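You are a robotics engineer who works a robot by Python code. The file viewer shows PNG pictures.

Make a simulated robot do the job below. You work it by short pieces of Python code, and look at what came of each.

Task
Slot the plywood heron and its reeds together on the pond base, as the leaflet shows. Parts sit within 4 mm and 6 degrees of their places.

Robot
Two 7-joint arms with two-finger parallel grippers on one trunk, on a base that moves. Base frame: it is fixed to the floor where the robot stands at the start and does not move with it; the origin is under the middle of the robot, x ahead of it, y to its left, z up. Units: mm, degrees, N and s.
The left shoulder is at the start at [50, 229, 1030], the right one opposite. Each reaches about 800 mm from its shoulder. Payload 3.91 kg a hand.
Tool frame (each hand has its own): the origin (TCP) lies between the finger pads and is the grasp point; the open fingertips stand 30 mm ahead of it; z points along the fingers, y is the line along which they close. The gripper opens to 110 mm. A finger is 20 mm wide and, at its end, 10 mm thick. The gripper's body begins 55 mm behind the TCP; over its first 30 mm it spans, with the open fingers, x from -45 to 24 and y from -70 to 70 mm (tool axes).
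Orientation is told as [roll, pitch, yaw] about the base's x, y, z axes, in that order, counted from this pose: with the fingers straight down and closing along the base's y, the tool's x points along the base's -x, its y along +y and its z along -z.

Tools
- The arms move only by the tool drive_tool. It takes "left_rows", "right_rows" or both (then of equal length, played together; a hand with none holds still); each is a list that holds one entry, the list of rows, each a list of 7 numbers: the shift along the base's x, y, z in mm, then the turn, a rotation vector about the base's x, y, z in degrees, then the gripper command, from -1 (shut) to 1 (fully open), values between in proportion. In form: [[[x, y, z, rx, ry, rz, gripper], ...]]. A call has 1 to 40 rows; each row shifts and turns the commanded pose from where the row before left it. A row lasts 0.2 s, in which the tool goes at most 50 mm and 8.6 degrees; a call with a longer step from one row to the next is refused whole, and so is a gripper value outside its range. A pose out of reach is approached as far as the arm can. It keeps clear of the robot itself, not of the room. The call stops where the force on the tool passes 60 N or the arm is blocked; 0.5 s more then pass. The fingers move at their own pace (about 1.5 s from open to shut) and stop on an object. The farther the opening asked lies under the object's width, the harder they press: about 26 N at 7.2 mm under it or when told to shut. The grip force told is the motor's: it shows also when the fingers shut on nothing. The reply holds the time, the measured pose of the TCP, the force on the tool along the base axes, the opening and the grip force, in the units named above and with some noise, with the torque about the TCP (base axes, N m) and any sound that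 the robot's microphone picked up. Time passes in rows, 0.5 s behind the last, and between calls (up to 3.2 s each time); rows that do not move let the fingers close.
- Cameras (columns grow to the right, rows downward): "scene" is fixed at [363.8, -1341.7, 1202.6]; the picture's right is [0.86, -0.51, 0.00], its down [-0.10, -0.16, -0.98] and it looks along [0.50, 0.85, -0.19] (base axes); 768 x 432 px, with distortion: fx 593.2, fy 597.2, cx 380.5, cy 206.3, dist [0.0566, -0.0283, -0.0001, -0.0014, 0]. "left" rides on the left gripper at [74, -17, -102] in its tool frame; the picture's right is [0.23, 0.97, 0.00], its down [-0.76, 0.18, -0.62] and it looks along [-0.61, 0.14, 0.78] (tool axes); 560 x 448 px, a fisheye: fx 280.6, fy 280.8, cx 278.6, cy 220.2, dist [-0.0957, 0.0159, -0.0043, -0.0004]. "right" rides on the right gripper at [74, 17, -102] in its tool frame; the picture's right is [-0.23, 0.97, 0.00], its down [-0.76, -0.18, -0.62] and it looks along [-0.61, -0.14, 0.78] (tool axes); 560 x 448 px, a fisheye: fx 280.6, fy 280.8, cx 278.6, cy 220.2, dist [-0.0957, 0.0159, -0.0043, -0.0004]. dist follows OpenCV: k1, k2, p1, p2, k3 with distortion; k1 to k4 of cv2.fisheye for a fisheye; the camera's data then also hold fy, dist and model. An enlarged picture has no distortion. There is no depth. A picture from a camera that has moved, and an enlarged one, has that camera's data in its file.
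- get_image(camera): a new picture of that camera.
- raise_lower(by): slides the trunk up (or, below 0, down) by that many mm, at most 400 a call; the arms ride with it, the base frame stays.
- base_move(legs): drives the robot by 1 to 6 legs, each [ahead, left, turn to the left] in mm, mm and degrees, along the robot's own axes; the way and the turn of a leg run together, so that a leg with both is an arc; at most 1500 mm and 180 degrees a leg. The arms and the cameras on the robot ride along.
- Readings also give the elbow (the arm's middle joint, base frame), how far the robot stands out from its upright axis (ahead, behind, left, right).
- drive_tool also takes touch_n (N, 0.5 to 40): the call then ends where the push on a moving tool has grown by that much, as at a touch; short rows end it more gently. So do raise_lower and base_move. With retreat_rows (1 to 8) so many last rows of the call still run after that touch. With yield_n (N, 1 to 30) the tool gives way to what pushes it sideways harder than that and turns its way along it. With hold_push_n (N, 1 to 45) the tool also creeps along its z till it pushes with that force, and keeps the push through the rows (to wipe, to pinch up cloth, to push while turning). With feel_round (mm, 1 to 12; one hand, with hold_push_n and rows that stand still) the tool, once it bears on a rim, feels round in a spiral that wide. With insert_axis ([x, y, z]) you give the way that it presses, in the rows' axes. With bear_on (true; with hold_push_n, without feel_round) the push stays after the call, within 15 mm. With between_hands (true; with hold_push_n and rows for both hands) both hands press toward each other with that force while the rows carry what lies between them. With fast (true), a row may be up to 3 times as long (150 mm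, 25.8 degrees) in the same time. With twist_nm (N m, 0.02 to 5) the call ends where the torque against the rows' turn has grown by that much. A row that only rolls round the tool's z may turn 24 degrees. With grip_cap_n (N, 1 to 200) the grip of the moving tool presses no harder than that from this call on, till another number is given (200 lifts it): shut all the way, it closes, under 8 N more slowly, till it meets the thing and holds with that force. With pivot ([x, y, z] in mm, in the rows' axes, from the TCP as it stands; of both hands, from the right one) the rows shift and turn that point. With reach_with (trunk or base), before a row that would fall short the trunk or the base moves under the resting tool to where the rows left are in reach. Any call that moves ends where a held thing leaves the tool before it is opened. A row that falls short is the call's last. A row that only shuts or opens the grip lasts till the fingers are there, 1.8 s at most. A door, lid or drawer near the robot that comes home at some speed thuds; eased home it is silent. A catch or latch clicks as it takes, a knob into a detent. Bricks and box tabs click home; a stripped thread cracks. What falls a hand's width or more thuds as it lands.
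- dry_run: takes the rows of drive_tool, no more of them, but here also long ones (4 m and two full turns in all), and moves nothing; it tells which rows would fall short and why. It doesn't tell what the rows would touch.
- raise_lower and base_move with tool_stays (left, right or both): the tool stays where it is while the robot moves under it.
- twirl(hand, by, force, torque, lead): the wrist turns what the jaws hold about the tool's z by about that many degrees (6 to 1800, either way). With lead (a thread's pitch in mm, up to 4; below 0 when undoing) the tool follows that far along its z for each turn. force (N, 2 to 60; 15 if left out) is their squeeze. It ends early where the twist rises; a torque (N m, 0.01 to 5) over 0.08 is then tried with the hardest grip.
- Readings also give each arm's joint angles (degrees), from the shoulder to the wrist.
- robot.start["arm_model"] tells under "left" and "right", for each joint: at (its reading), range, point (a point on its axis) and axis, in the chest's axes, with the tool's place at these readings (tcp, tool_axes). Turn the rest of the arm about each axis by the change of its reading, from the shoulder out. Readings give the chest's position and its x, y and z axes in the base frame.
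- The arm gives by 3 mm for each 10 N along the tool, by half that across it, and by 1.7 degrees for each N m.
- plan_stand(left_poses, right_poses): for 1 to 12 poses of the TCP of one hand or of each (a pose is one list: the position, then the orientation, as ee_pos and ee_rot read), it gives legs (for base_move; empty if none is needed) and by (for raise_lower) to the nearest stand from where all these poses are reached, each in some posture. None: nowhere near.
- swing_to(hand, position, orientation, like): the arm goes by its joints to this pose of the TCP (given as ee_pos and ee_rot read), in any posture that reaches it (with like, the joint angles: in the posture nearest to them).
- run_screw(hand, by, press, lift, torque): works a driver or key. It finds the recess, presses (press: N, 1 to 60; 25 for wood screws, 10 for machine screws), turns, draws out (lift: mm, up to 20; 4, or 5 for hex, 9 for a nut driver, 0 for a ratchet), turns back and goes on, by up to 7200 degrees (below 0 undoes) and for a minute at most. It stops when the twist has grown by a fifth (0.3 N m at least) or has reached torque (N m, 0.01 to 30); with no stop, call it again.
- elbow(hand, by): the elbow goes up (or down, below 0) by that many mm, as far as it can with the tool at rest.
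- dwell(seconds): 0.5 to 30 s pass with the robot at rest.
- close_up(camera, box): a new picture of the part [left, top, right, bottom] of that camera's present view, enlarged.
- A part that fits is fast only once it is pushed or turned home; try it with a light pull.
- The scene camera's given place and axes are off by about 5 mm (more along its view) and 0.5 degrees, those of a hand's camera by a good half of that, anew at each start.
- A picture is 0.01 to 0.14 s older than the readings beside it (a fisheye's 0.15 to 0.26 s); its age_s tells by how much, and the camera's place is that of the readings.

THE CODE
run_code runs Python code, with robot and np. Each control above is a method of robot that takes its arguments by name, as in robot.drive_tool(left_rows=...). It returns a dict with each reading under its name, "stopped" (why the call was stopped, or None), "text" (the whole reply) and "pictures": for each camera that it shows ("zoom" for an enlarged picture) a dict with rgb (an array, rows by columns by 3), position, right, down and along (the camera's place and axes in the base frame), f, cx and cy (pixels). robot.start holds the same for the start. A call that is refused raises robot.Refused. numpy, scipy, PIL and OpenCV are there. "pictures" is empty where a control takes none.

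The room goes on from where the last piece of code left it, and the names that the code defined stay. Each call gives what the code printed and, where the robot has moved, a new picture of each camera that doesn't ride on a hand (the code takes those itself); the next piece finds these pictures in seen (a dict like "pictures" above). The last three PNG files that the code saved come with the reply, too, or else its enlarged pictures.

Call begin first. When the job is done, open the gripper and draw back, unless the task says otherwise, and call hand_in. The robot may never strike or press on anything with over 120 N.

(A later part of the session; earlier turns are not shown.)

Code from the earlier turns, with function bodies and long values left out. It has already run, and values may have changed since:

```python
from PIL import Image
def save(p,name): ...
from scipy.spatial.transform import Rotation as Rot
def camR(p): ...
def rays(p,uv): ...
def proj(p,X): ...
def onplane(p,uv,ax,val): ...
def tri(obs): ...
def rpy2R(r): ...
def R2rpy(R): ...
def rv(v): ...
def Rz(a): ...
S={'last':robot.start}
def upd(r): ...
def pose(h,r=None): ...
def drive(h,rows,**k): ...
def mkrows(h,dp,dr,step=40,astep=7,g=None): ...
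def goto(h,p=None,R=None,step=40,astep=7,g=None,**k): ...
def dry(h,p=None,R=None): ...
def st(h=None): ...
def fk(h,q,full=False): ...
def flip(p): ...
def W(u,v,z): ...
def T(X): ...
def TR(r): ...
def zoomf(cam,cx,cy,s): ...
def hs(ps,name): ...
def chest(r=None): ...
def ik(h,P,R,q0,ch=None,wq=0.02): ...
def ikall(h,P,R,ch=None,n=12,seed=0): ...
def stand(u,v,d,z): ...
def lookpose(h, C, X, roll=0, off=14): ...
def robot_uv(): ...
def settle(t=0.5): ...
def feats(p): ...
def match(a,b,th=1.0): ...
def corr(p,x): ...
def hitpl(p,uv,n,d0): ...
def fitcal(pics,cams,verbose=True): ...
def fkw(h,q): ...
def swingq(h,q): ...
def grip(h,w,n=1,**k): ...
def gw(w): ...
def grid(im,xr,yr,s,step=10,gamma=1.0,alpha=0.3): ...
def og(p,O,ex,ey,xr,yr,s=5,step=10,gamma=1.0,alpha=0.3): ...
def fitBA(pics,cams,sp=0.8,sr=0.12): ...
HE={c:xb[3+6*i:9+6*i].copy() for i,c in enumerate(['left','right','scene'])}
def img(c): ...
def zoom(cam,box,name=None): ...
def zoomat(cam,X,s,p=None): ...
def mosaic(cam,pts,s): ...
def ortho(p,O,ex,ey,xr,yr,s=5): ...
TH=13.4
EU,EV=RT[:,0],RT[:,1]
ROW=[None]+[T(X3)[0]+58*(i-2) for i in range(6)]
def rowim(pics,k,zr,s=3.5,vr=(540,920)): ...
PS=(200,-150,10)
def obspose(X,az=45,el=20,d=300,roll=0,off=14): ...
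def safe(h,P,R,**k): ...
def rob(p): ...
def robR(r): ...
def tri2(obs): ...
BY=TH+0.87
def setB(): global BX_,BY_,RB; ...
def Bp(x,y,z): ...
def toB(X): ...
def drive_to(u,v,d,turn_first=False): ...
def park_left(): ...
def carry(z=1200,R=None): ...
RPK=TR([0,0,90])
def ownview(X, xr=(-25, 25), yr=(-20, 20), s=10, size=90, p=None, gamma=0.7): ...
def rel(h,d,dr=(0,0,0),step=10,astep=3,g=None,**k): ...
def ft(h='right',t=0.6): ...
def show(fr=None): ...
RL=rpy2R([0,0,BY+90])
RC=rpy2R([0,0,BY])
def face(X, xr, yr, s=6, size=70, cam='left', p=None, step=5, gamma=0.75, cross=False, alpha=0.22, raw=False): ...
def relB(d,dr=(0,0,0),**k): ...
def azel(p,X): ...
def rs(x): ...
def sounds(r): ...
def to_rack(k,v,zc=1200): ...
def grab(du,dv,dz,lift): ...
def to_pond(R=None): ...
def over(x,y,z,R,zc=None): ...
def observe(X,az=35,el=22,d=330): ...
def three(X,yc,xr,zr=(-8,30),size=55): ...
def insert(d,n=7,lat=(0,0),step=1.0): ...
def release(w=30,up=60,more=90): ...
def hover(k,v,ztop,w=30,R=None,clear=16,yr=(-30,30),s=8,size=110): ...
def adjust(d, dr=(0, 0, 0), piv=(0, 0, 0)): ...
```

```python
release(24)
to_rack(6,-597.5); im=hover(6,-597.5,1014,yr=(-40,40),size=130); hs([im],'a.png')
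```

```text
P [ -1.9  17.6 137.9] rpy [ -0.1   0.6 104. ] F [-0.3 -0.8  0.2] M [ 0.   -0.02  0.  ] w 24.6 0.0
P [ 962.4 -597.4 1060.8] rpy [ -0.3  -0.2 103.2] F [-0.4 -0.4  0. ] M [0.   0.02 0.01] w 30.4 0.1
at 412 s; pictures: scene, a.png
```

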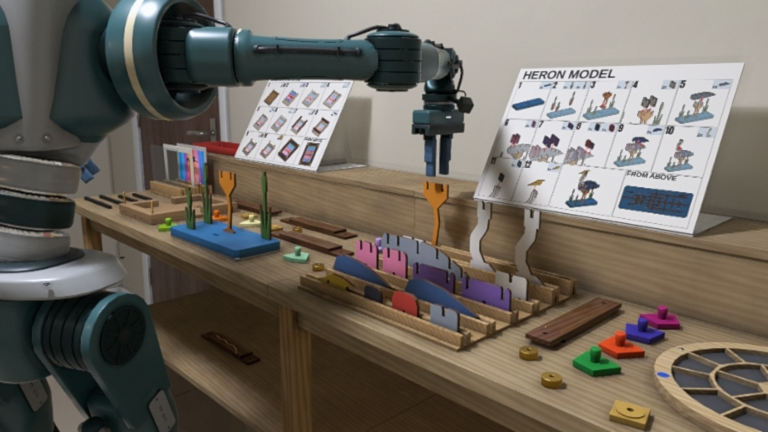

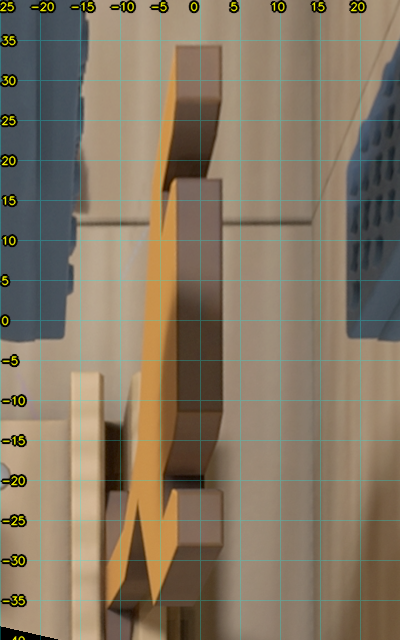

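```python
MR=np.array([[-0.2267,0.974,0],[-0.7619,-0.1774,-0.6229],[-0.6067,-0.1412,0.7823]]).T
def tool_from_pic(p):
    Rc=camR(p)@rv(HE['right'][3:6]).T; pos=p['position']-Rc@HE['right'][:3]
    Rt=Rc@MR.T; return pos-Rt@np.array([73.9,16.8,-102.]),Rt
def hover(k,v,ztop,w=30,R=None,clear=16,yr=(-30,30),s=8,size=110):
    R=RPK if R is None else R
    P,_=pose('right')
    safe('right',W(ROW[k],v,P[2]),R,g=gw(w))
    tg=W(ROW[k],v,ztop+30+clear)
    safe('right',tg,R,step=25); settle(0.5)
    P,Rc=pose('right'); dr=np.degrees(Rot.from_matrix(R@Rc.T).as_rotvec())
    rel('right',[0,0,0],dr); show()
    P,_=pose('right'); z=zoomat('right',np.array([P[0],P[1],ztop]),size); P,_=tool_from_pic(z); print(T(P))
    im,z=ownview(np.array([P[0],P[1],ztop]),(-25,25),yr,s,p=z)
    return im
print(T(tool_from_pic(img('right'))[0]),T(pose('right')[0]))
grab(0.8,3.0,-51,205)
to_pond(); over(0,-18,159,RL)
observe((0,-18,40),38,22,350)
three((0,-22,0),-18,(-28,28),(-8,40),65)
```

```text
[ 960.58 -597.63 1060.75] [ 962.36 -597.39 1060.8 ]
P [ 962.8 -593.9 1010.8] rpy [ -0.4  -0.1 103.4] F [-0.7  0.6 -0.1] M [ 0.01 -0.01  0.01] w 5.3 26.1
P [ 962.8 -596.6 1215.4] rpy [ -0.4  -0.1 103.4] F [ 0.7 -0.9  0. ] M [-0.01  0.04  0.  ] w 5.3 25.9
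P [ -0.8 -17.9 158.3] rpy [ -0.1  -0.1 104.3] F [-0.4  0.4  0.5] M [ 0.02 -0.01  0.01] w 5.3 25.9
Traceback (most recent call last):
  File "code59", line 20, in <module>
    observe((0,-18,40),38,22,350)
    ~~~~~~~^^^^^^^^^^^^^^^^^^^^^^
  File "code49", line 21, in observe
    P,R=obspose(Bp(*X),az,el,d); safe('left',P,R); settle(0.8)
                                 ~~~~^^^^^^^^^^^^
  File "code31", line 4, in safe
    if not d.startswith('every'): raise RuntimeError(d)
                                  ^^^^^^^^^^^^^^^^^^^^^
RuntimeError: left hand would fall short: row 4 (row 4: joint 4 at its end (1 is at the shoulder); short by 26.0 mm and 3.0 degrees; the last pose is in reach with the trunk moved by -200.0 mm; with reach_with the robot looks for a place from which the rows are in reach)
at 435 s; pictures: scene
```

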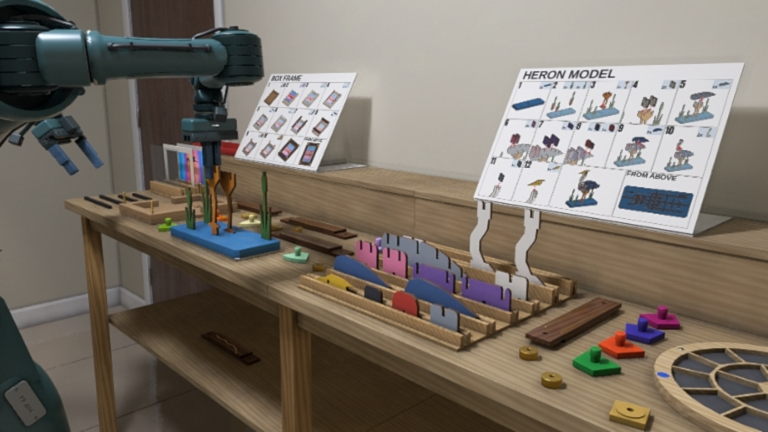

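```python
observe((0,-18,30),46,22,320); st('left')
three((0,-22,0),-18,(-28,28),(-8,40),65)
```

```text
left [571.1, 91.7, 1025.0] [-2.8, -54.2, -33.1] F [-1.0, -0.7, -0.2] T [-0.03, 0.01, -0.02] w 110.1 0.1 q [33.3, 45.5, -52.0, 132.8, 47.9, -53.9, 12.7] elb [233.8, 378.6, 1055.9]
t 437.6 robot [234.2, -97.4, 23.2] out [528.0, 295.0, 510.0, 432.0] chest [235.2, -97.1, 1241.2]
[-1.08 -1.    0.74] [ 1.83 -1.    0.5 ]
at 438 s; pictures: scene, a.png
```

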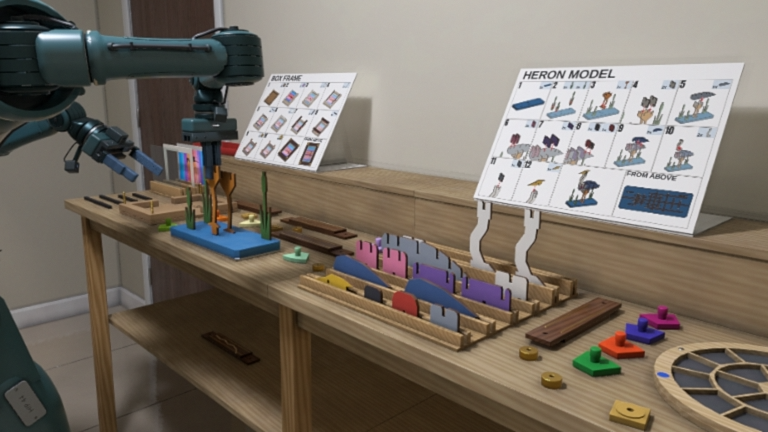

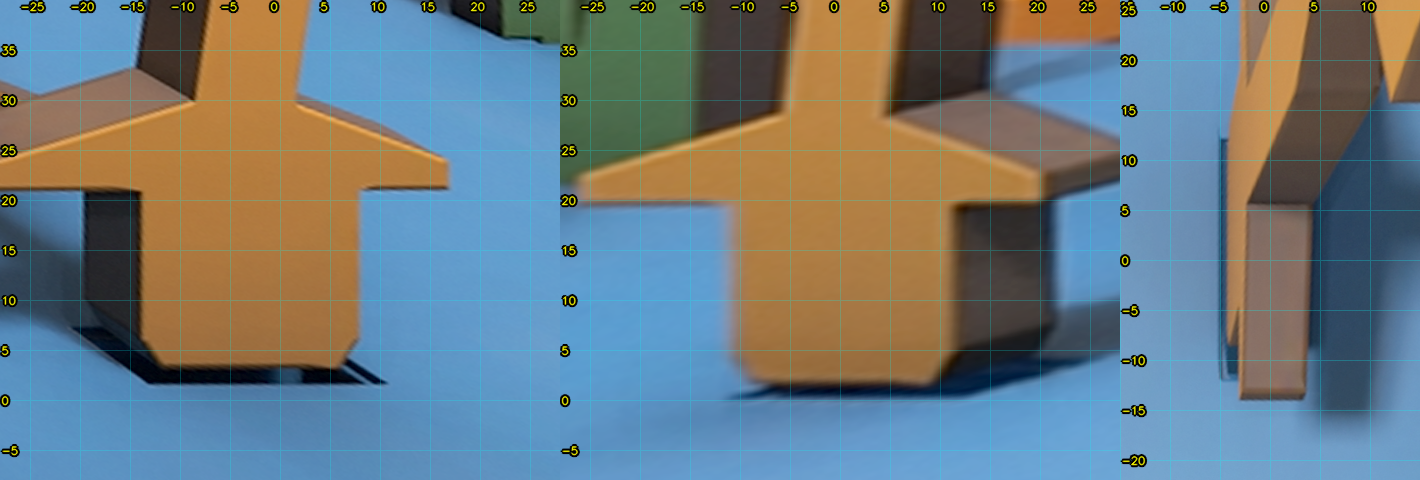

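```python
insert(24,lat=(1.2,0.3))
three((0,-22,0),-18,(-28,28),(-8,25),65)
```

```text
STOP: stopped in row 24 (right hand): the force on the tool changed by as much as was asked; the commanded pose now lies on the row's line, as far along as the tool got
sank 17.9 []
P [  0.4 -16.8 140.5] rpy [  0.2   0.2 104.1] F [-0.6 -0.5 -0.1] M [0.01 0.12 0.01] w 5.3 26.2
[-1.08 -1.    0.75] [ 1.83 -1.    0.5 ]
at 444 s; pictures: scene, a.png
```

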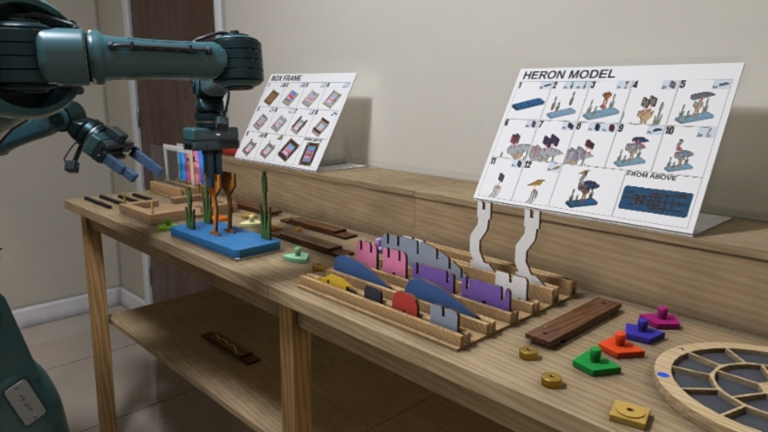

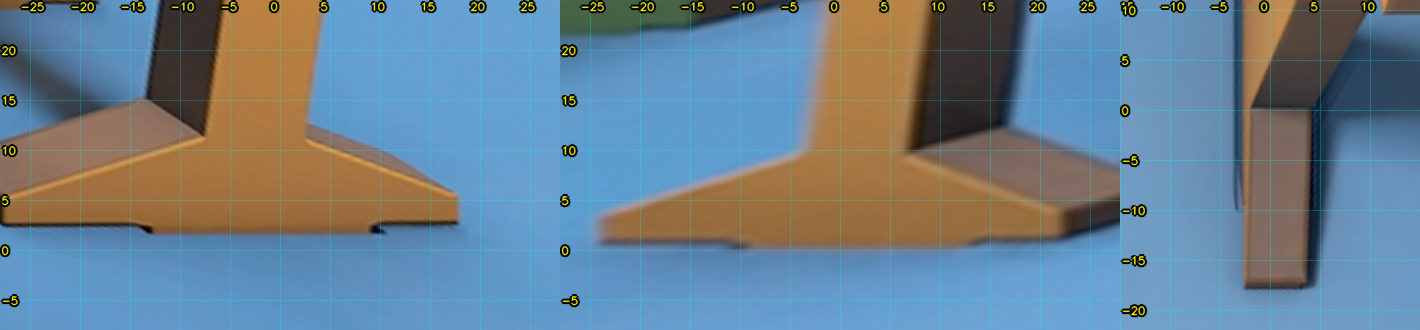

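```python
release(18,60,30)
def topview(X,xr,yr,s=8,size=110,p=None,gamma=0.75,cam='right'):
    z=p or zoomat(cam,Bp(*X),size)
    return og(z,Bp(0,0,X[2]),BX_,BY_,xr,yr,s,5,gamma,0.22),z
safe('right',Bp(-60,17,200),rpy2R([0,0,BY+90])); show('B')
i1,z=topview((0,0,142),(-40,40),(-30,30),size=160); print(toB(z['position']))
observe((0,0,140),50,15,330)
i2,z2=face((0,-21,130),(-45,45),(100,160),8,90)
hs([i1,i2],'a.png')
```

```text
P [  1.5 -17.8 140.2] rpy [  0.2   0.2 104.1] F [ 0.6 -0.4  1. ] M [ 0.   -0.03 -0.03] w 18.4 0.1
P [-61.2  18.2 201.3] rpy [ -0.   -0.2 104.6] F [-0.8  0.3 -0.7] M [ 0.01  0.03 -0.02] w 18.4 0.0
[ 14.59  -0.2  302.34]
at 452 s; pictures: scene, a.png
```

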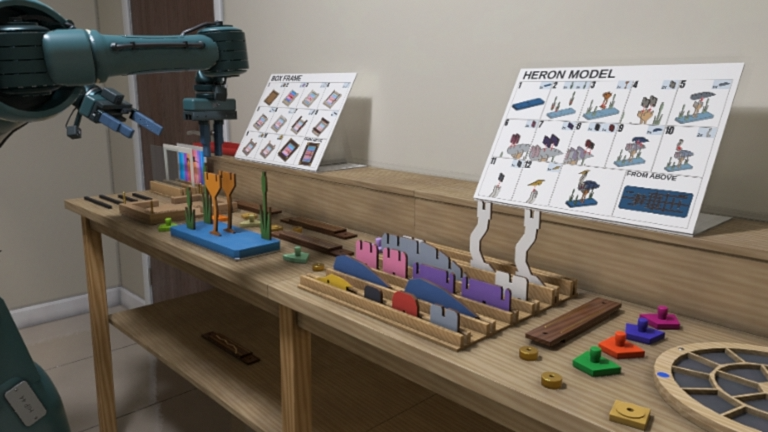

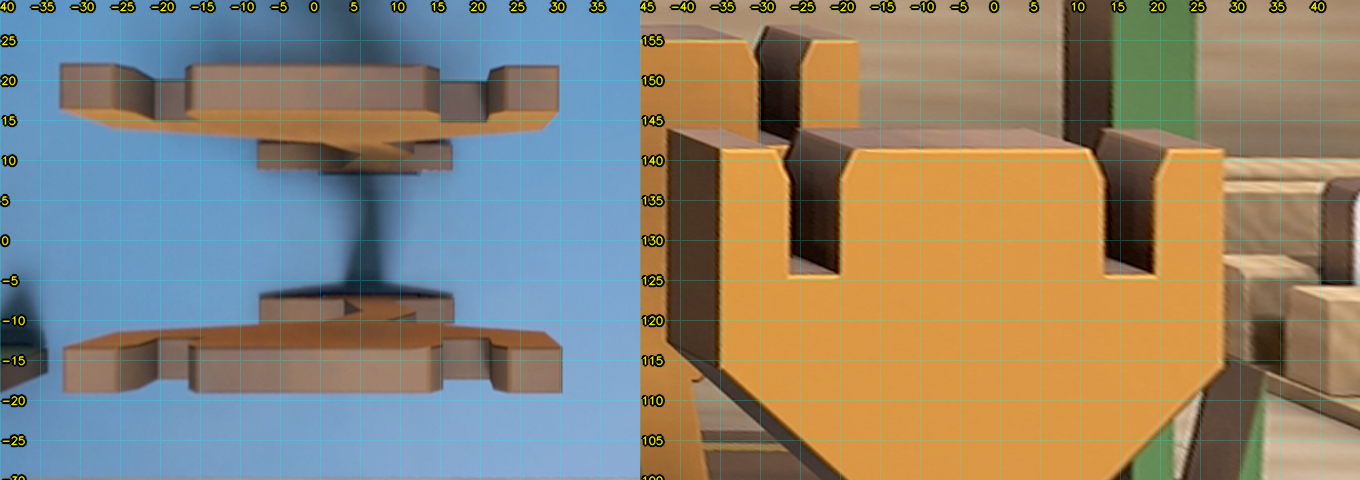

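```python
ROW[5]=903.5; to_rack(5,-592); im=hover(5,-592,909,yr=(-40,40),size=130); hs([im],'a.png')
```

```text
P [ 903.2 -591.5  954.9] rpy [  0.1   0.  103.1] F [-0.3  0.6  0. ] M [ 0.04 -0.01  0.  ] w 30.3 0.1
[ 903.28 -592.69  955.6 ]
at 466 s; pictures: scene, a.png
```

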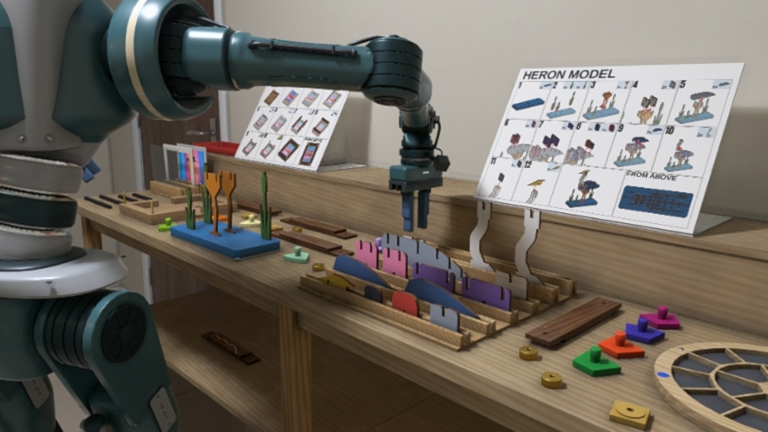

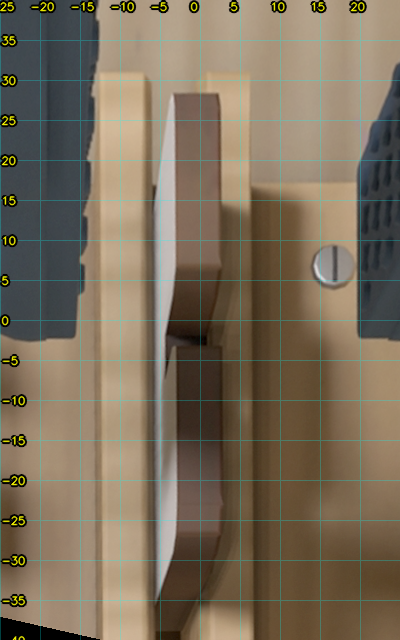

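```python
grab(-0.3,1.8,-38,250)
to_pond(); over(20,0,207,RC)
observe((20,0,145),50,12,330)
def crossviews(xs,zt,yr=(-36,36),dz=(-20,35),ys=0,size=75,s=9,scene=True,oy=(-36,36)):
    X=(xs-3,ys,zt+5)
    i1,z1=face(X,yr,(zt+dz[0],zt+dz[1]),s,size,cross=True); d=toB(z1['position'])-X; print('left dir',(d/abs(d[0])).round(2))
    ims=[i1]
    if scene:
        i2,z2=face((xs+3,ys,zt+5),yr,(zt+dz[0],zt+dz[1]),s,128,'scene',cross=True); d=toB(z2['position'])-X; print('scene dir',(d/abs(d[0])).round(2)); ims.append(i2)
    i3,z3=topview((xs,ys,zt),(xs-15,xs+15),oy,i1.shape[0]/(oy[1]-oy[0]),110); print('own cam',toB(z3['position']).round(1),'tcp',toB(tool_from_pic(z3)[0]).round(1))
    ims.append(i3[:i1.shape[0]]); hs(ims,'a.png'); return z1,z3
z1,z3=crossviews(20,140.5)
```

```text
P [ 902.8 -588.9  916.3] rpy [ -0.4   0.3 103.7] F [ 2.5 -0.4  1.4] M [-0.02 -0.11 -0.05] w 5.6 26.5
P [ 901.9 -588.6 1167.9] rpy [ -0.3   0.3 103.6] F [-0.3  0.5 -0.2] M [ 0.01 -0.01 -0.01] w 5.6 26.2
P [ 18.2  -0.8 207.5] rpy [ 0.  -0.1 14.7] F [ 0.1 -0.3  0.4] M [-0.   -0.01 -0.02] w 5.6 26.0
left dir [-1.   -0.83  0.27]
scene dir [ 1.   -0.57  0.16]
own cam [  1.1 -77.  309.3] tcp [ 20.   -1.5 208.2]
at 490 s; pictures: scene, a.png
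```

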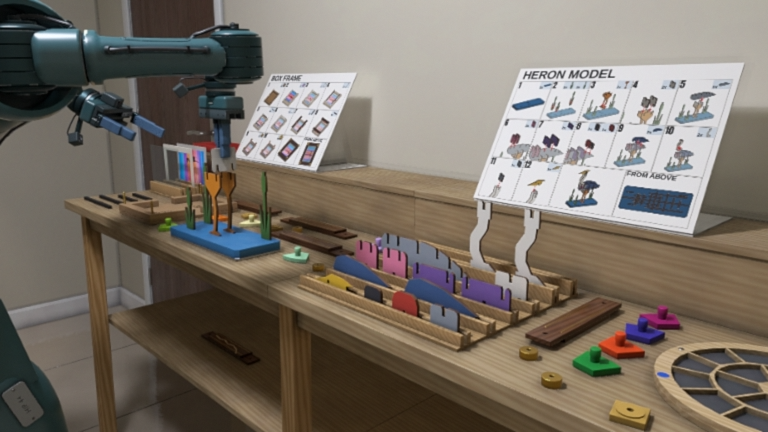

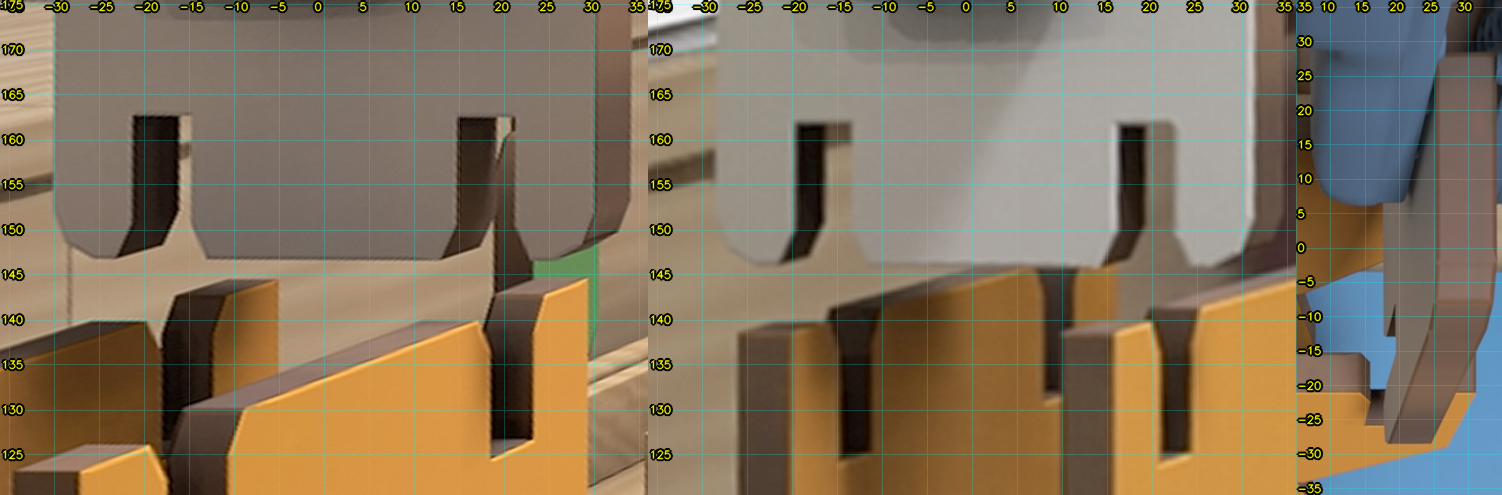

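```python
adjust((-0.8,1.9,-4.5))
z1,z3=crossviews(20,140.5,dz=(-20,25))
```

```text
P [ 19.8   0.7 203. ] rpy [ 0.  -0.1 14.7] F [ 0.2  0.5 -0.7] M [ 0.02  0.05 -0.02] w 5.6 25.8
left dir [-1.   -0.83  0.27]
scene dir [ 1.   -0.57  0.16]
own cam [  0.2 -75.8 304.5] tcp [ 18.9  -0.1 203.4]
at 492 s; pictures: scene, a.png
```

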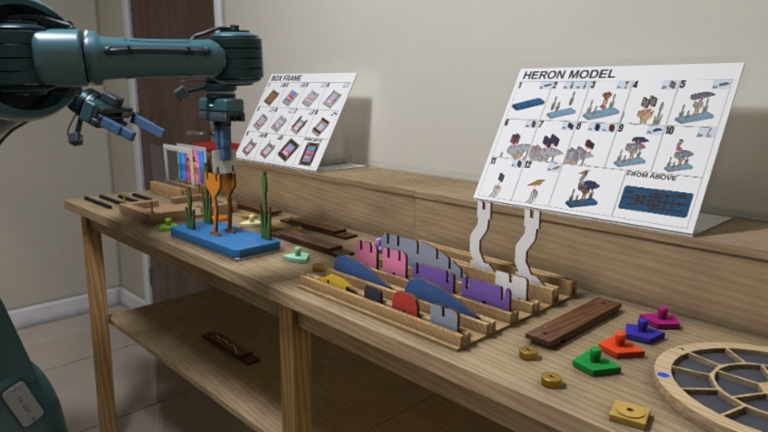

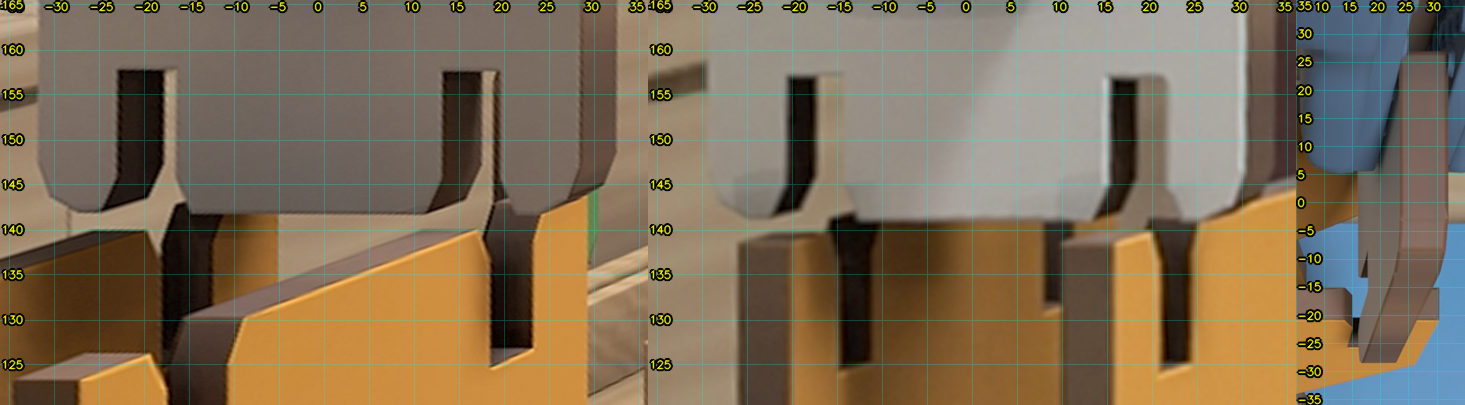

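```python
insert(37,n=5,lat=(-0.1,0.6))
z1,z3=crossviews(20,140.5,dz=(-40,25),size=90,s=8)
```

```text
STOP: stopped in row 37 (right hand): the force on the tool changed by as much as was asked; the commanded pose now lies on the row's line, as far along as the tool got
sank 33.2 []
P [ 18.3   3.  169.8] rpy [ 0.  -0.1 14.7] F [ 0.  -0.2 -0.1] M [ 0.03 -0.02 -0.01] w 5.6 26.3
left dir [-1.   -0.83  0.27]
scene dir [ 1.   -0.57  0.16]
own cam [  0.7 -74.7 271.6] tcp [ 19.7   0.9 170.6]
at 501 s; pictures: scene, a.png
```

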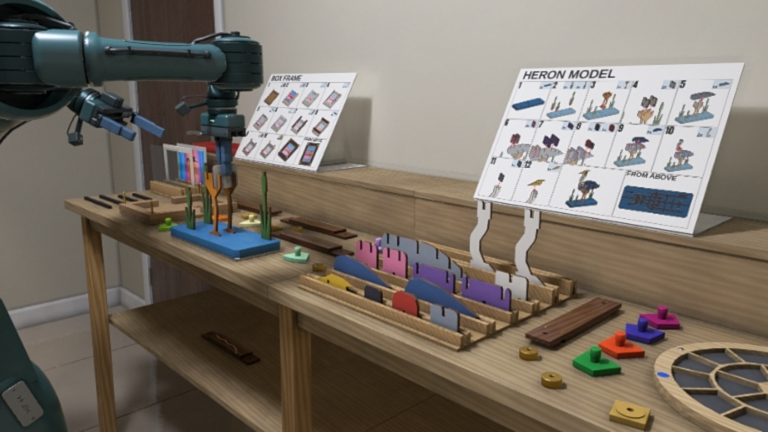

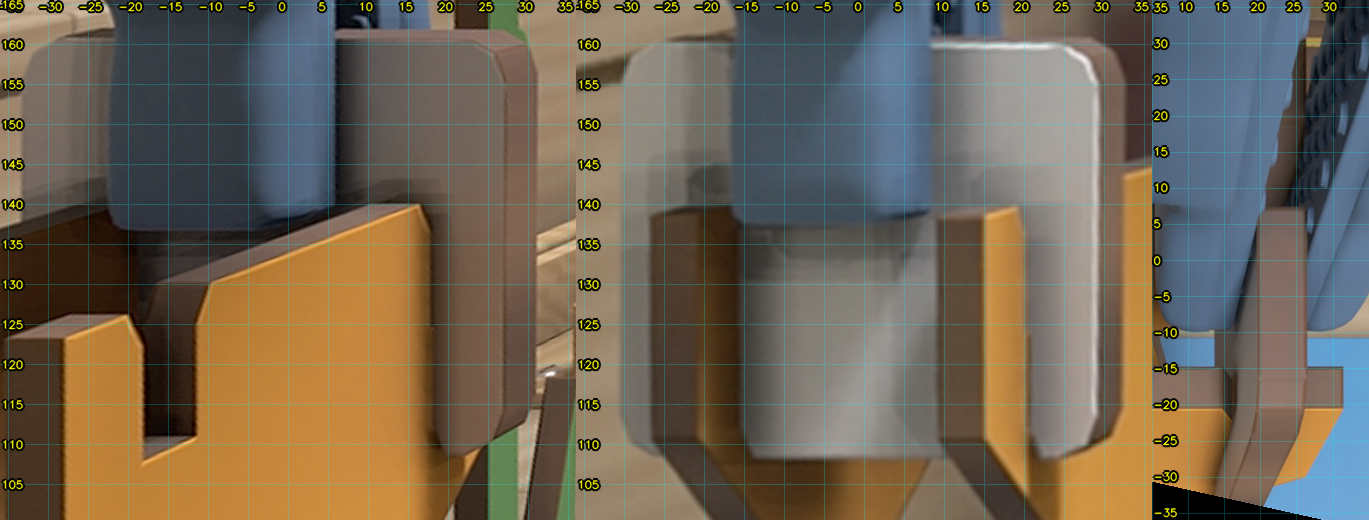

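```python
release(20,40,60)
ROW[4]=845.3
q0=np.array(S['last']['right_joint angles'])
for nm,yaw,al in [('normal',90,40),('rev',-90,28)]:
    R=rv(EU*al)@TR([0,0,yaw]); print(nm,'tool z',T(R[:,2]),'x',T(R[:,0]))
    tip=W(845.3,-866,891); P=tip-30*R[:,2]
    for stn in [(240,-663,20),(240,-760,20)]:
        for dz in (0,220):
            q,e,m,el=ik('right',P+[0,0,dz],R,q0+([0,0,0,0,0,0,90] if yaw<0 else 0),stand(*stn,1240)); print('  pick',stn,dz,q.round(),round(e,1),round(m),T(el).round())
    R2=Rz(BY-TH+(-90 if yaw>0 else 90))@R; P2=Bp(-20,0,143)-30*R2[:,2]
    for dz in (0,120):
        q,e,m,el=ik('right',P2+[0,0,dz],R2,q0); print('  place',q.round(),round(e,1),round(m),T(el).round())
```

```text
P [ 18.9   2.1 170.1] rpy [ 0.  -0.1 14.6] F [-0.6  0.4  0.4] M [ 0.01 -0.    0.01] w 19.6 0.0
normal tool z [ 0.    0.64 -0.77] x [-0.   -0.77 -0.64]
  pick (240, -663, 20) 0 [ 36.  60. -40.  66. 109. -72. -84.] 0.0 43 [  557. -1071.  1116.]
  pick (240, -663, 20) 220 [ 77.  73. -65.  77. 120. -85. -66.] 0.0 30 [  565. -1099.  1224.]
  pick (240, -760, 20) 0 [ 42.  54. -48.  73. 103. -65. -71.] 0.0 50 [  579. -1139.  1106.]
  pick (240, -760, 20) 220 [ 76.  64. -63.  83. 114. -79. -53.] 0.0 36 [  597. -1163.  1212.]
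  place [  92.   28. -103.  118.   46.  -86.  104.] 0.0 26 [ 591. -449. 1248.]
  place [ 114.   29. -103.  118.   68.  -84.  100.] 0.0 26 [ 569. -453. 1354.]
rev tool z [ 0.    0.47 -0.88] x [-0.    0.88  0.47]
  pick (240, -663, 20) 0 [ 53.  65. -65.  72. 106. -67. 106.] 0.0 48 [  574. -1076.  1158.]
  pick (240, -663, 20) 220 [ 95.  71. -85.  79. 114. -87. 119.] 0.0 28 [  575. -1090.  1252.]
  pick (240, -760, 20) 0 [ 59.  57. -71.  76. 100. -63. 120.] 0.0 52 [  603. -1136.  1148.]
  pick (240, -760, 20) 220 [ 95.  62. -85.  83. 112. -81. 131.] 0.0 34 [  610. -1149.  1255.]
  place [  93.   13. -103.   55.  120. -100.   49.] 0.0 15 [ 602. -367. 1253.]
  place [ 106.   12. -106.   52.  132. -109.   50.] 0.0 6 [ 591. -361. 1325.]
at 505 s; pictures: scene
```

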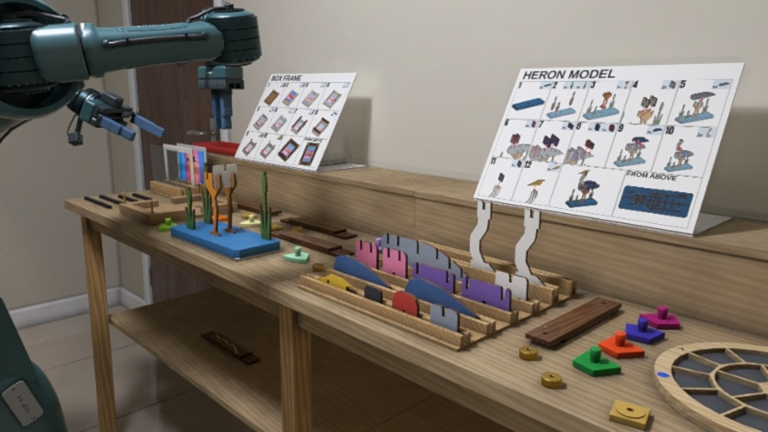

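```python
to_rack(4,-900)
RLN=rv(EU*40)@RPK
tip=W(ROW[4],-866,891); Pg=tip-30*RLN[:,2]
safe('right',Pg+[0,0,230],RLN,g=gw(26)); safe('right',Pg+[0,0,110],RLN,step=20); settle(0.5); show()
goto('right',Pg+[0,0,38],RLN,step=5,touch_n=4); settle(0.5)
P,Rc=pose('right'); rel('right',[0,0,0],np.degrees(Rot.from_matrix(RLN@Rc.T).as_rotvec())); show(); print(T(Pg))
z=zoomat('right',W(ROW[4],-863,908),130); P,_=tool_from_pic(z); print(T(P))
im,z=ownview(W(T(P)[0],-863,908),(-25,25),(-40,40),8,p=z)
zs_=zoomat('scene',W(ROW[4],-880,950),200)
hs([im[:432],zs_['rgb'][:432]],'a.png'); hs([im],'b.png')
```

```text
P [ 843.9 -885.2 1024.2] rpy [  0.3 -39.7 103.2] F [-0.  -0.5  0.2] M [0.   0.   0.04] w 25.7 0.1
P [ 846.3 -886.1  949.8] rpy [  0.  -40.  103.4] F [ 0.6 -0.6 -0.6] M [-0.01 -0.04 -0.04] w 25.7 0.0
[ 845.3  -885.28  913.98]
[ 843.26 -886.8   950.64]
at 526 s; pictures: scene, a.png, b.png
```

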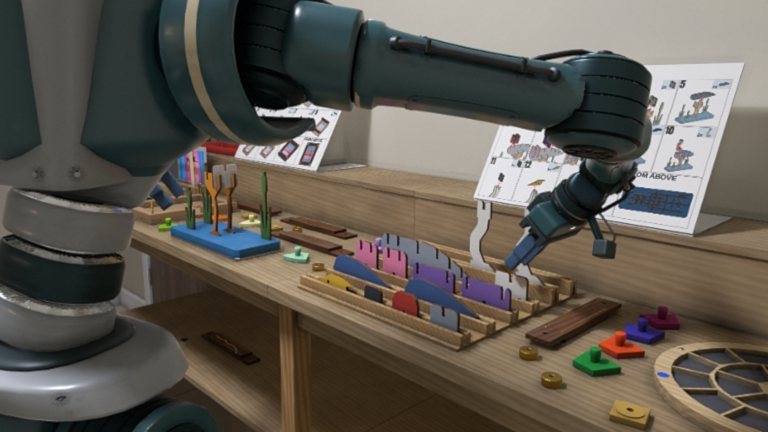

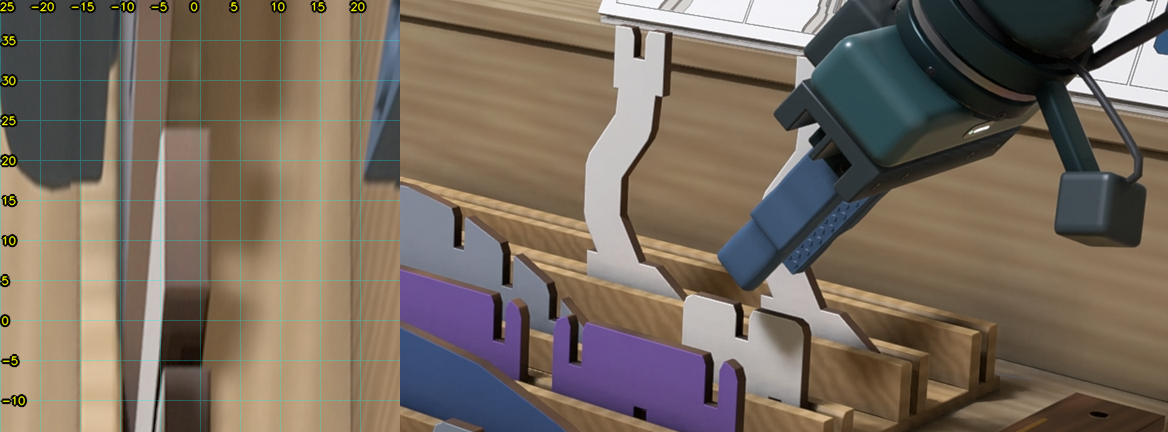

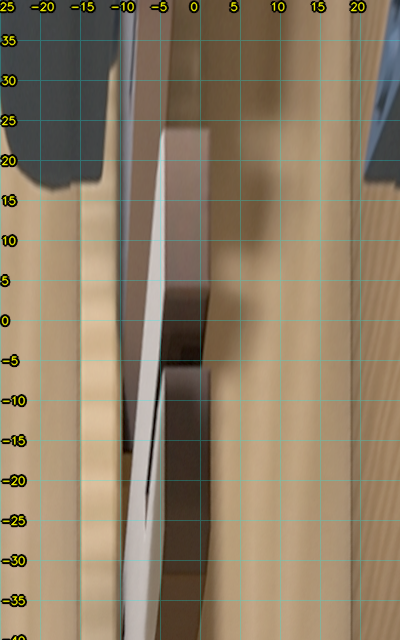

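```python
grab(-1.7,0.5,-36.5,250)
P,R=pose('right')
safe('right',W(720,-800,1164),Rz(-50)@RLN)
P,R=pose('right'); print(dry('right',rob([420,-380,1164]),Rz(-50)@RLN))
safe('right',rob([420,-380,1164]),Rz(-50)@RLN); drive_to(*PS,turn_first=True)
RH=Rz(BY-TH-90)@RLN
gp=S['grabP']; print(gp)
over(-20,gp[1]+863.5,140.5+5+(gp[2]-855.5),RH)
observe((-20,0,145),58,12,330); st()
z1,z3=crossviews(-20,140.5,dz=(-20,30))
```

```text
P [ 844.3 -886.7  915.3] rpy [ -0.  -40.2 103.5] F [-0.9  0.6 -0.2] M [ 0.03  0.05 -0.01] w 5.6 26.3
P [ 843.7 -885.8 1161.7] rpy [ -0.1 -40.1 103.4] F [ 0.2  0.5 -0.2] M [-0.01  0.02 -0.01] w 5.6 26.1
every row is in reach
[ 844.29 -886.7   915.3 ]
P [-17.4 -22.8 205.9] rpy [  0.7 -40.   13.9] F [ 0.4  0.7 -0.6] M [ 0.    0.   -0.01] w 5.4 25.8
left [586.9, 161.6, 1108.8] [-2.5, -64.4, -45.6] F [-1.3, -1.1, 0.6] T [-0.01, -0.02, 0.0] w 110.1 0.1 q [39.3, 53.1, -39.1, 120.8, 93.8, -49.0, -25.6] elb [210.1, 405.1, 1101.1]
right [699.4, 5.5, 1079.8] [0.7, -40.0, 13.9] F [-0.1, 0.2, -0.2] T [-0.03, -0.02, -0.05] w 5.4 26.1 q [84.4, 31.2, -87.7, 119.5, 45.8, -95.8, 94.9] elb [673.8, -311.7, 1218.6]
t 554.5 robot [231.5, -103.4, 23.7] out [506.0, 295.0, 543.0, 429.0] chest [229.2, -100.4, 1244.3]
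left dir [-1.   -0.61  0.24]
scene dir [ 1.   -0.55  0.15]
own cam [ -36.  -146.4  235.7] tcp [-17.2 -23.7 206.4]
at 554 s; pictures: scene, a.png
```

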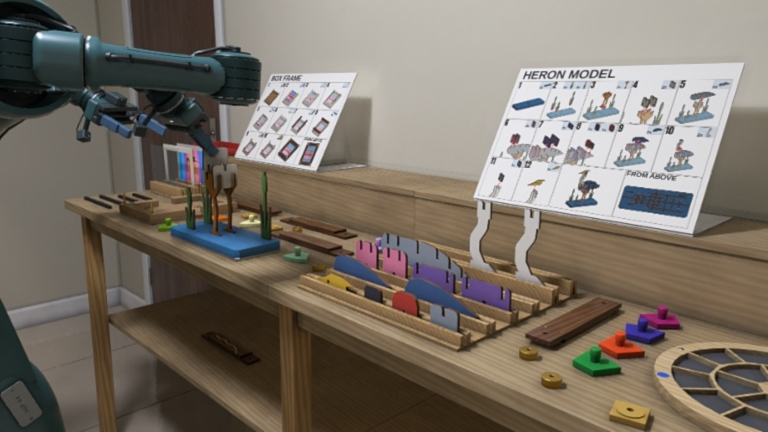

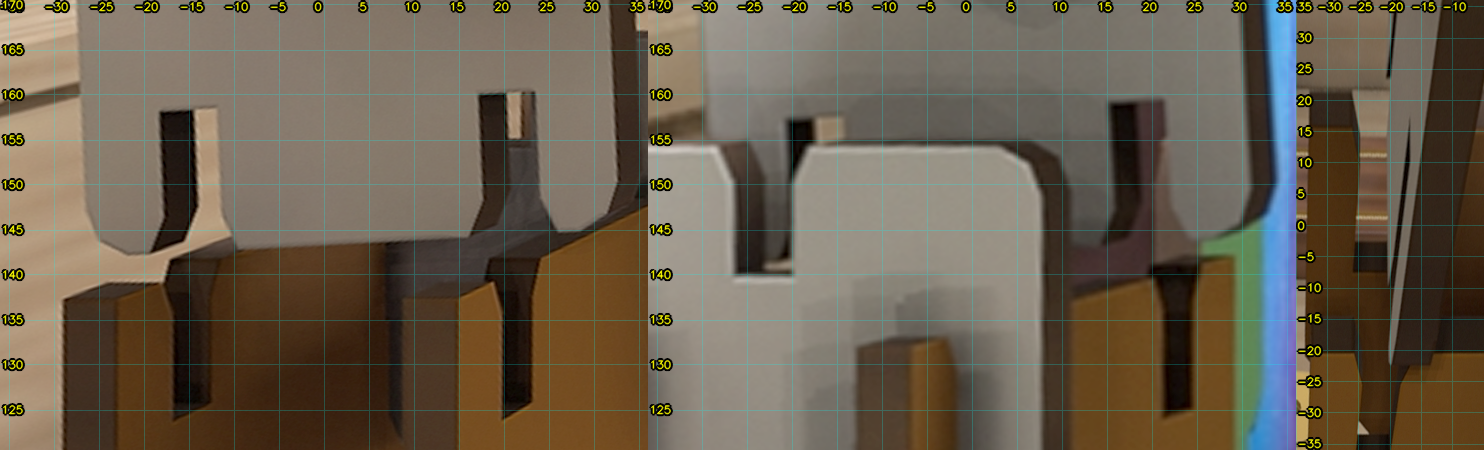

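```python
def roterr(Rt):
    return np.degrees(Rot.from_matrix(Rt@pose('right')[1].T).as_rotvec())@RB
e=roterr(RH); print(e)
adjust((-3.0,2.0,0),(2.9,e[1],e[2]),(0,23,-62))
settle(2)
z1,z3=crossviews(-20,140.5,dz=(-20,30),oy=(-45,10))
```

```text
[-0.   -0.54 -0.08]
P [-20.9 -23.5 205.6] rpy [ -0.4 -42.7  14.3] F [-0.4 -0.7  0. ] M [-0.03  0.02  0.02] w 5.4 25.8
left dir [-1.   -0.61  0.24]
scene dir [ 1.   -0.55  0.15]
own cam [ -41.6 -148.   227.5] tcp [-21.6 -24.1 204.6]
at 558 s; pictures: scene, a.png
```

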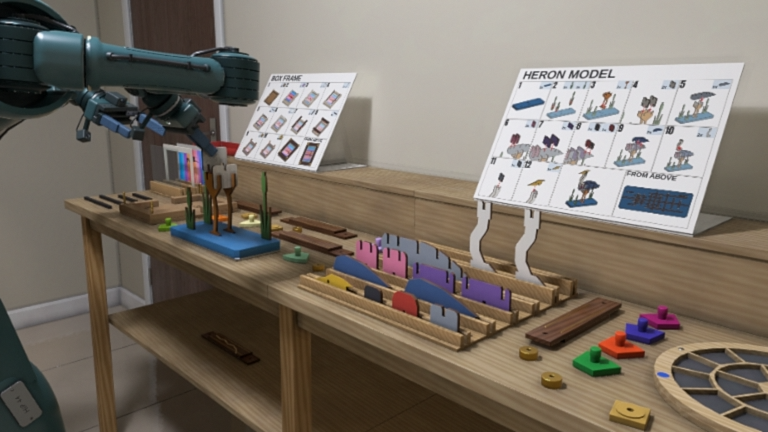

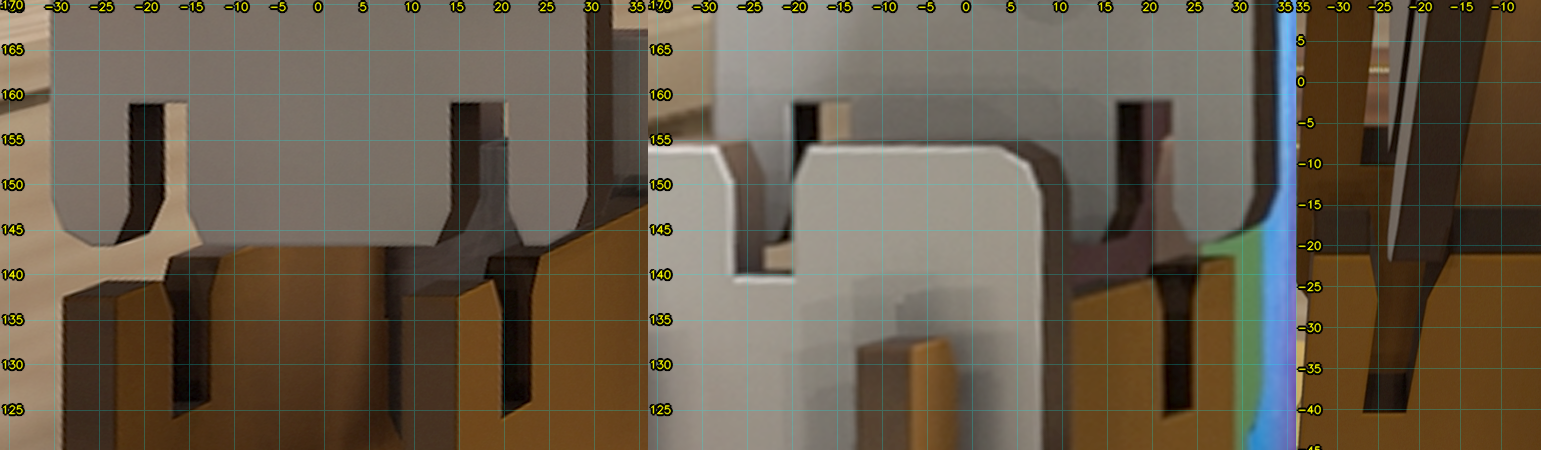

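```python
insert(38,n=5,lat=(-0.2,0.5))
z1,z3=crossviews(-20,140.5,dz=(-40,25),size=90,s=8)
```

```text
STOP: stopped in row 38 (right hand): the force on the tool changed by as much as was asked; the commanded pose now lies on the row's line, as far along as the tool got
sank 36.1 []
P [-22.5 -24.4 169.5] rpy [ -0.4 -43.   14.3] F [0.7 0.7 0.6] M [-0.01  0.    0.01] w 5.4 26.2
left dir [-1.   -0.61  0.24]
scene dir [ 1.   -0.55  0.15]
own cam [ -41.9 -148.   192.9] tcp [-21.7 -24.  170.7]
at 567 s; pictures: scene, a.png
```

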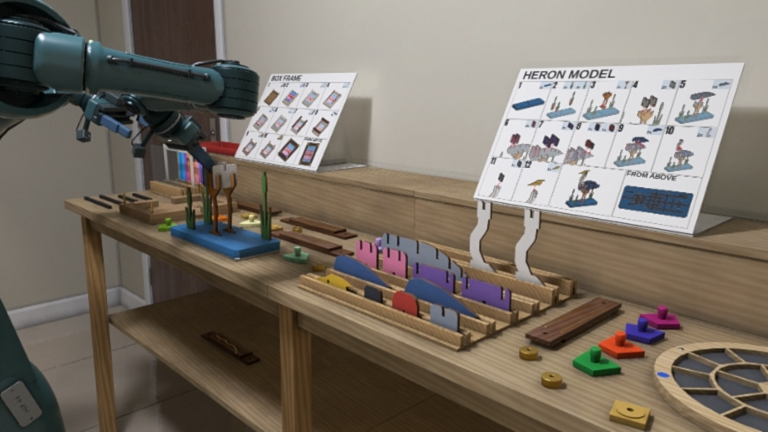

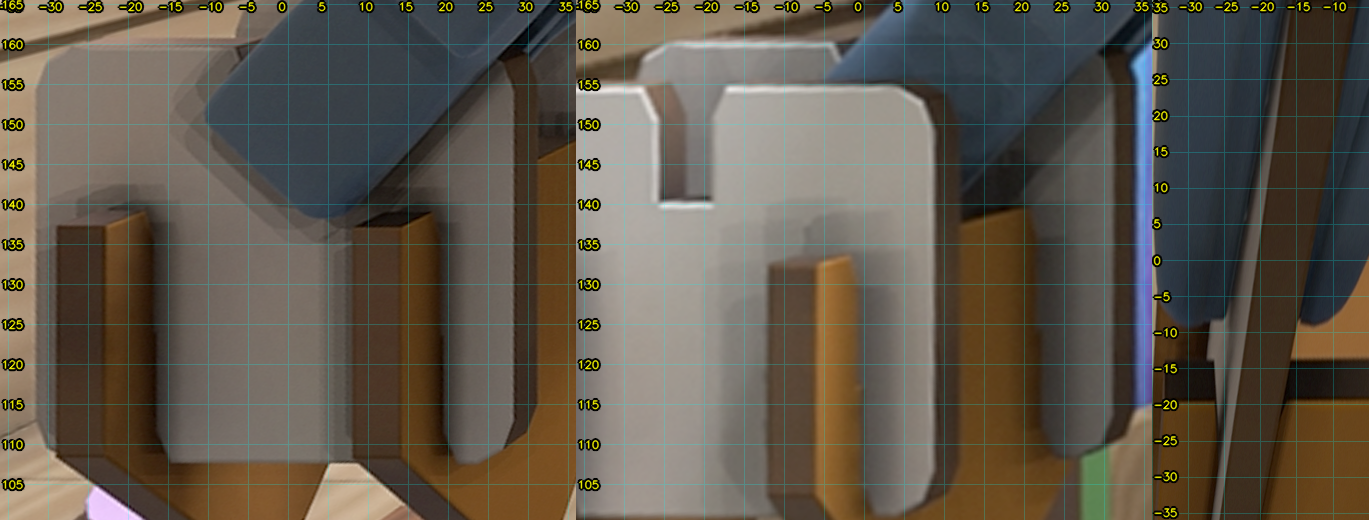

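```python
release(18,45,90)
safe('right',Bp(30,-30,330),RC)
to_rack(4,-662); im=hover(4,-662,924,yr=(-50,50),s=6,size=150); hs([im],'a.png')
```

```text
P [-22.5 -24.5 169.4] rpy [ -0.4 -43.   14.2] F [0.5 0.1 0.4] M [-0.    0.02  0.02] w 18.4 0.1
P [ 844.3 -661.4  970.7] rpy [  0.3   0.  103.5] F [-0.7  0.7  0.7] M [-0.02 -0.01 -0.02] w 30.2 0.0
[ 844.16 -662.52  969.83]
at 588 s; pictures: scene, a.png
```

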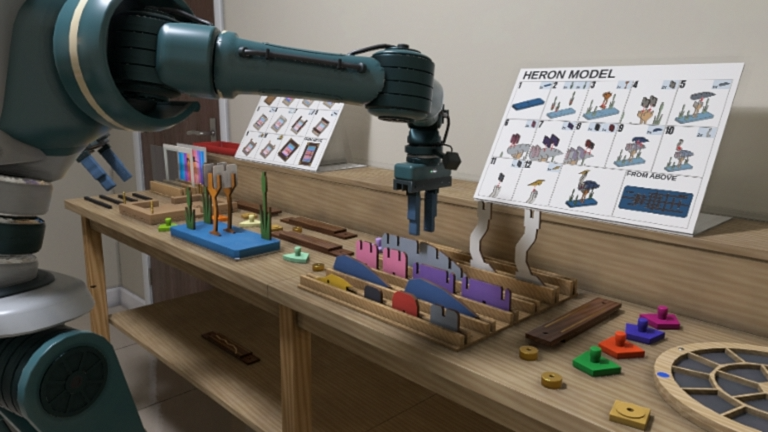

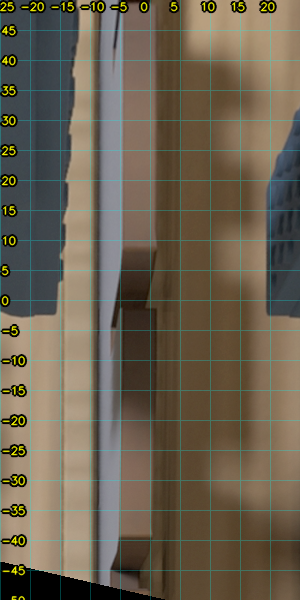

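```python
grab(-1.9,0,-52,250); gp=S['grabP']
to_pond(); over(0,0,160.5+14+(gp[2]-855.5),RL)
observe((0,0,175),45,12,340)
i1,z1=face((10,-3,190),(-115,145),(135,250),5,220,step=10); hs([i1],'b.png')
def longviews(ys,zt,xr,dz=(-20,30),size=85,s=9,scene=True,xc=None,oyr=(-12,12),oxr=None):
    xc=np.mean(xr) if xc is None else xc
    X=(xc,ys-3,zt+5)
    i1,z1=face(X,xr,(zt+dz[0],zt+dz[1]),s,size); print('left dir',azel(z1,X)); ims=[i1]
    if scene:
        i2,z2=face(X,xr,(zt+dz[0],zt+dz[1]),s,128,'scene'); print('scene dir',azel(z2,X)); ims.append(i2)
    top=np.hstack(ims); oxr=oxr or xr
    i3,z3=topview((np.mean(oxr),ys,zt),oxr,(ys+oyr[0],ys+oyr[1]),s,110); print('own cam',toB(z3['position']).round(1),'tcp',toB(tool_from_pic(z3)[0]).round(1))
    bot=np.zeros((i3.shape[0],top.shape[1],3),'uint8'); bot[:,:i3.shape[1]]=i3[:,:top.shape[1]]
    Image.fromarray(np.vstack([top,bot])).save('a.png'); return z1,z3
z1,z3=longviews(0,160.5,(-40,40),dz=(-18,35))
```

```text
P [ 842.9 -662.   915. ] rpy [  0.3   0.  103.5] F [-0.2 -0.1 -1. ] M [-0.03 -0.02 -0.01] w 5.7 25.8
P [ 843.5 -662.2 1167.9] rpy [  0.3  -0.1 103.5] F [-0.2  0.6 -0.3] M [-0.01  0.02 -0.02] w 5.7 26.7
P [  0.4   0.3 232.7] rpy [ -0.1  -0.1 104.6] F [-0.4 -0.4  0.2] M [ 0.01  0.02 -0.02] w 5.7 26.5
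left dir [-1.03 -1.    0.35]
scene dir [ 1.78 -1.    0.24]
own cam [ 75.4 -19.2 333.5] tcp [ -0.4   0.3 232.7]
at 612 s; pictures: scene, b.png, a.png
```

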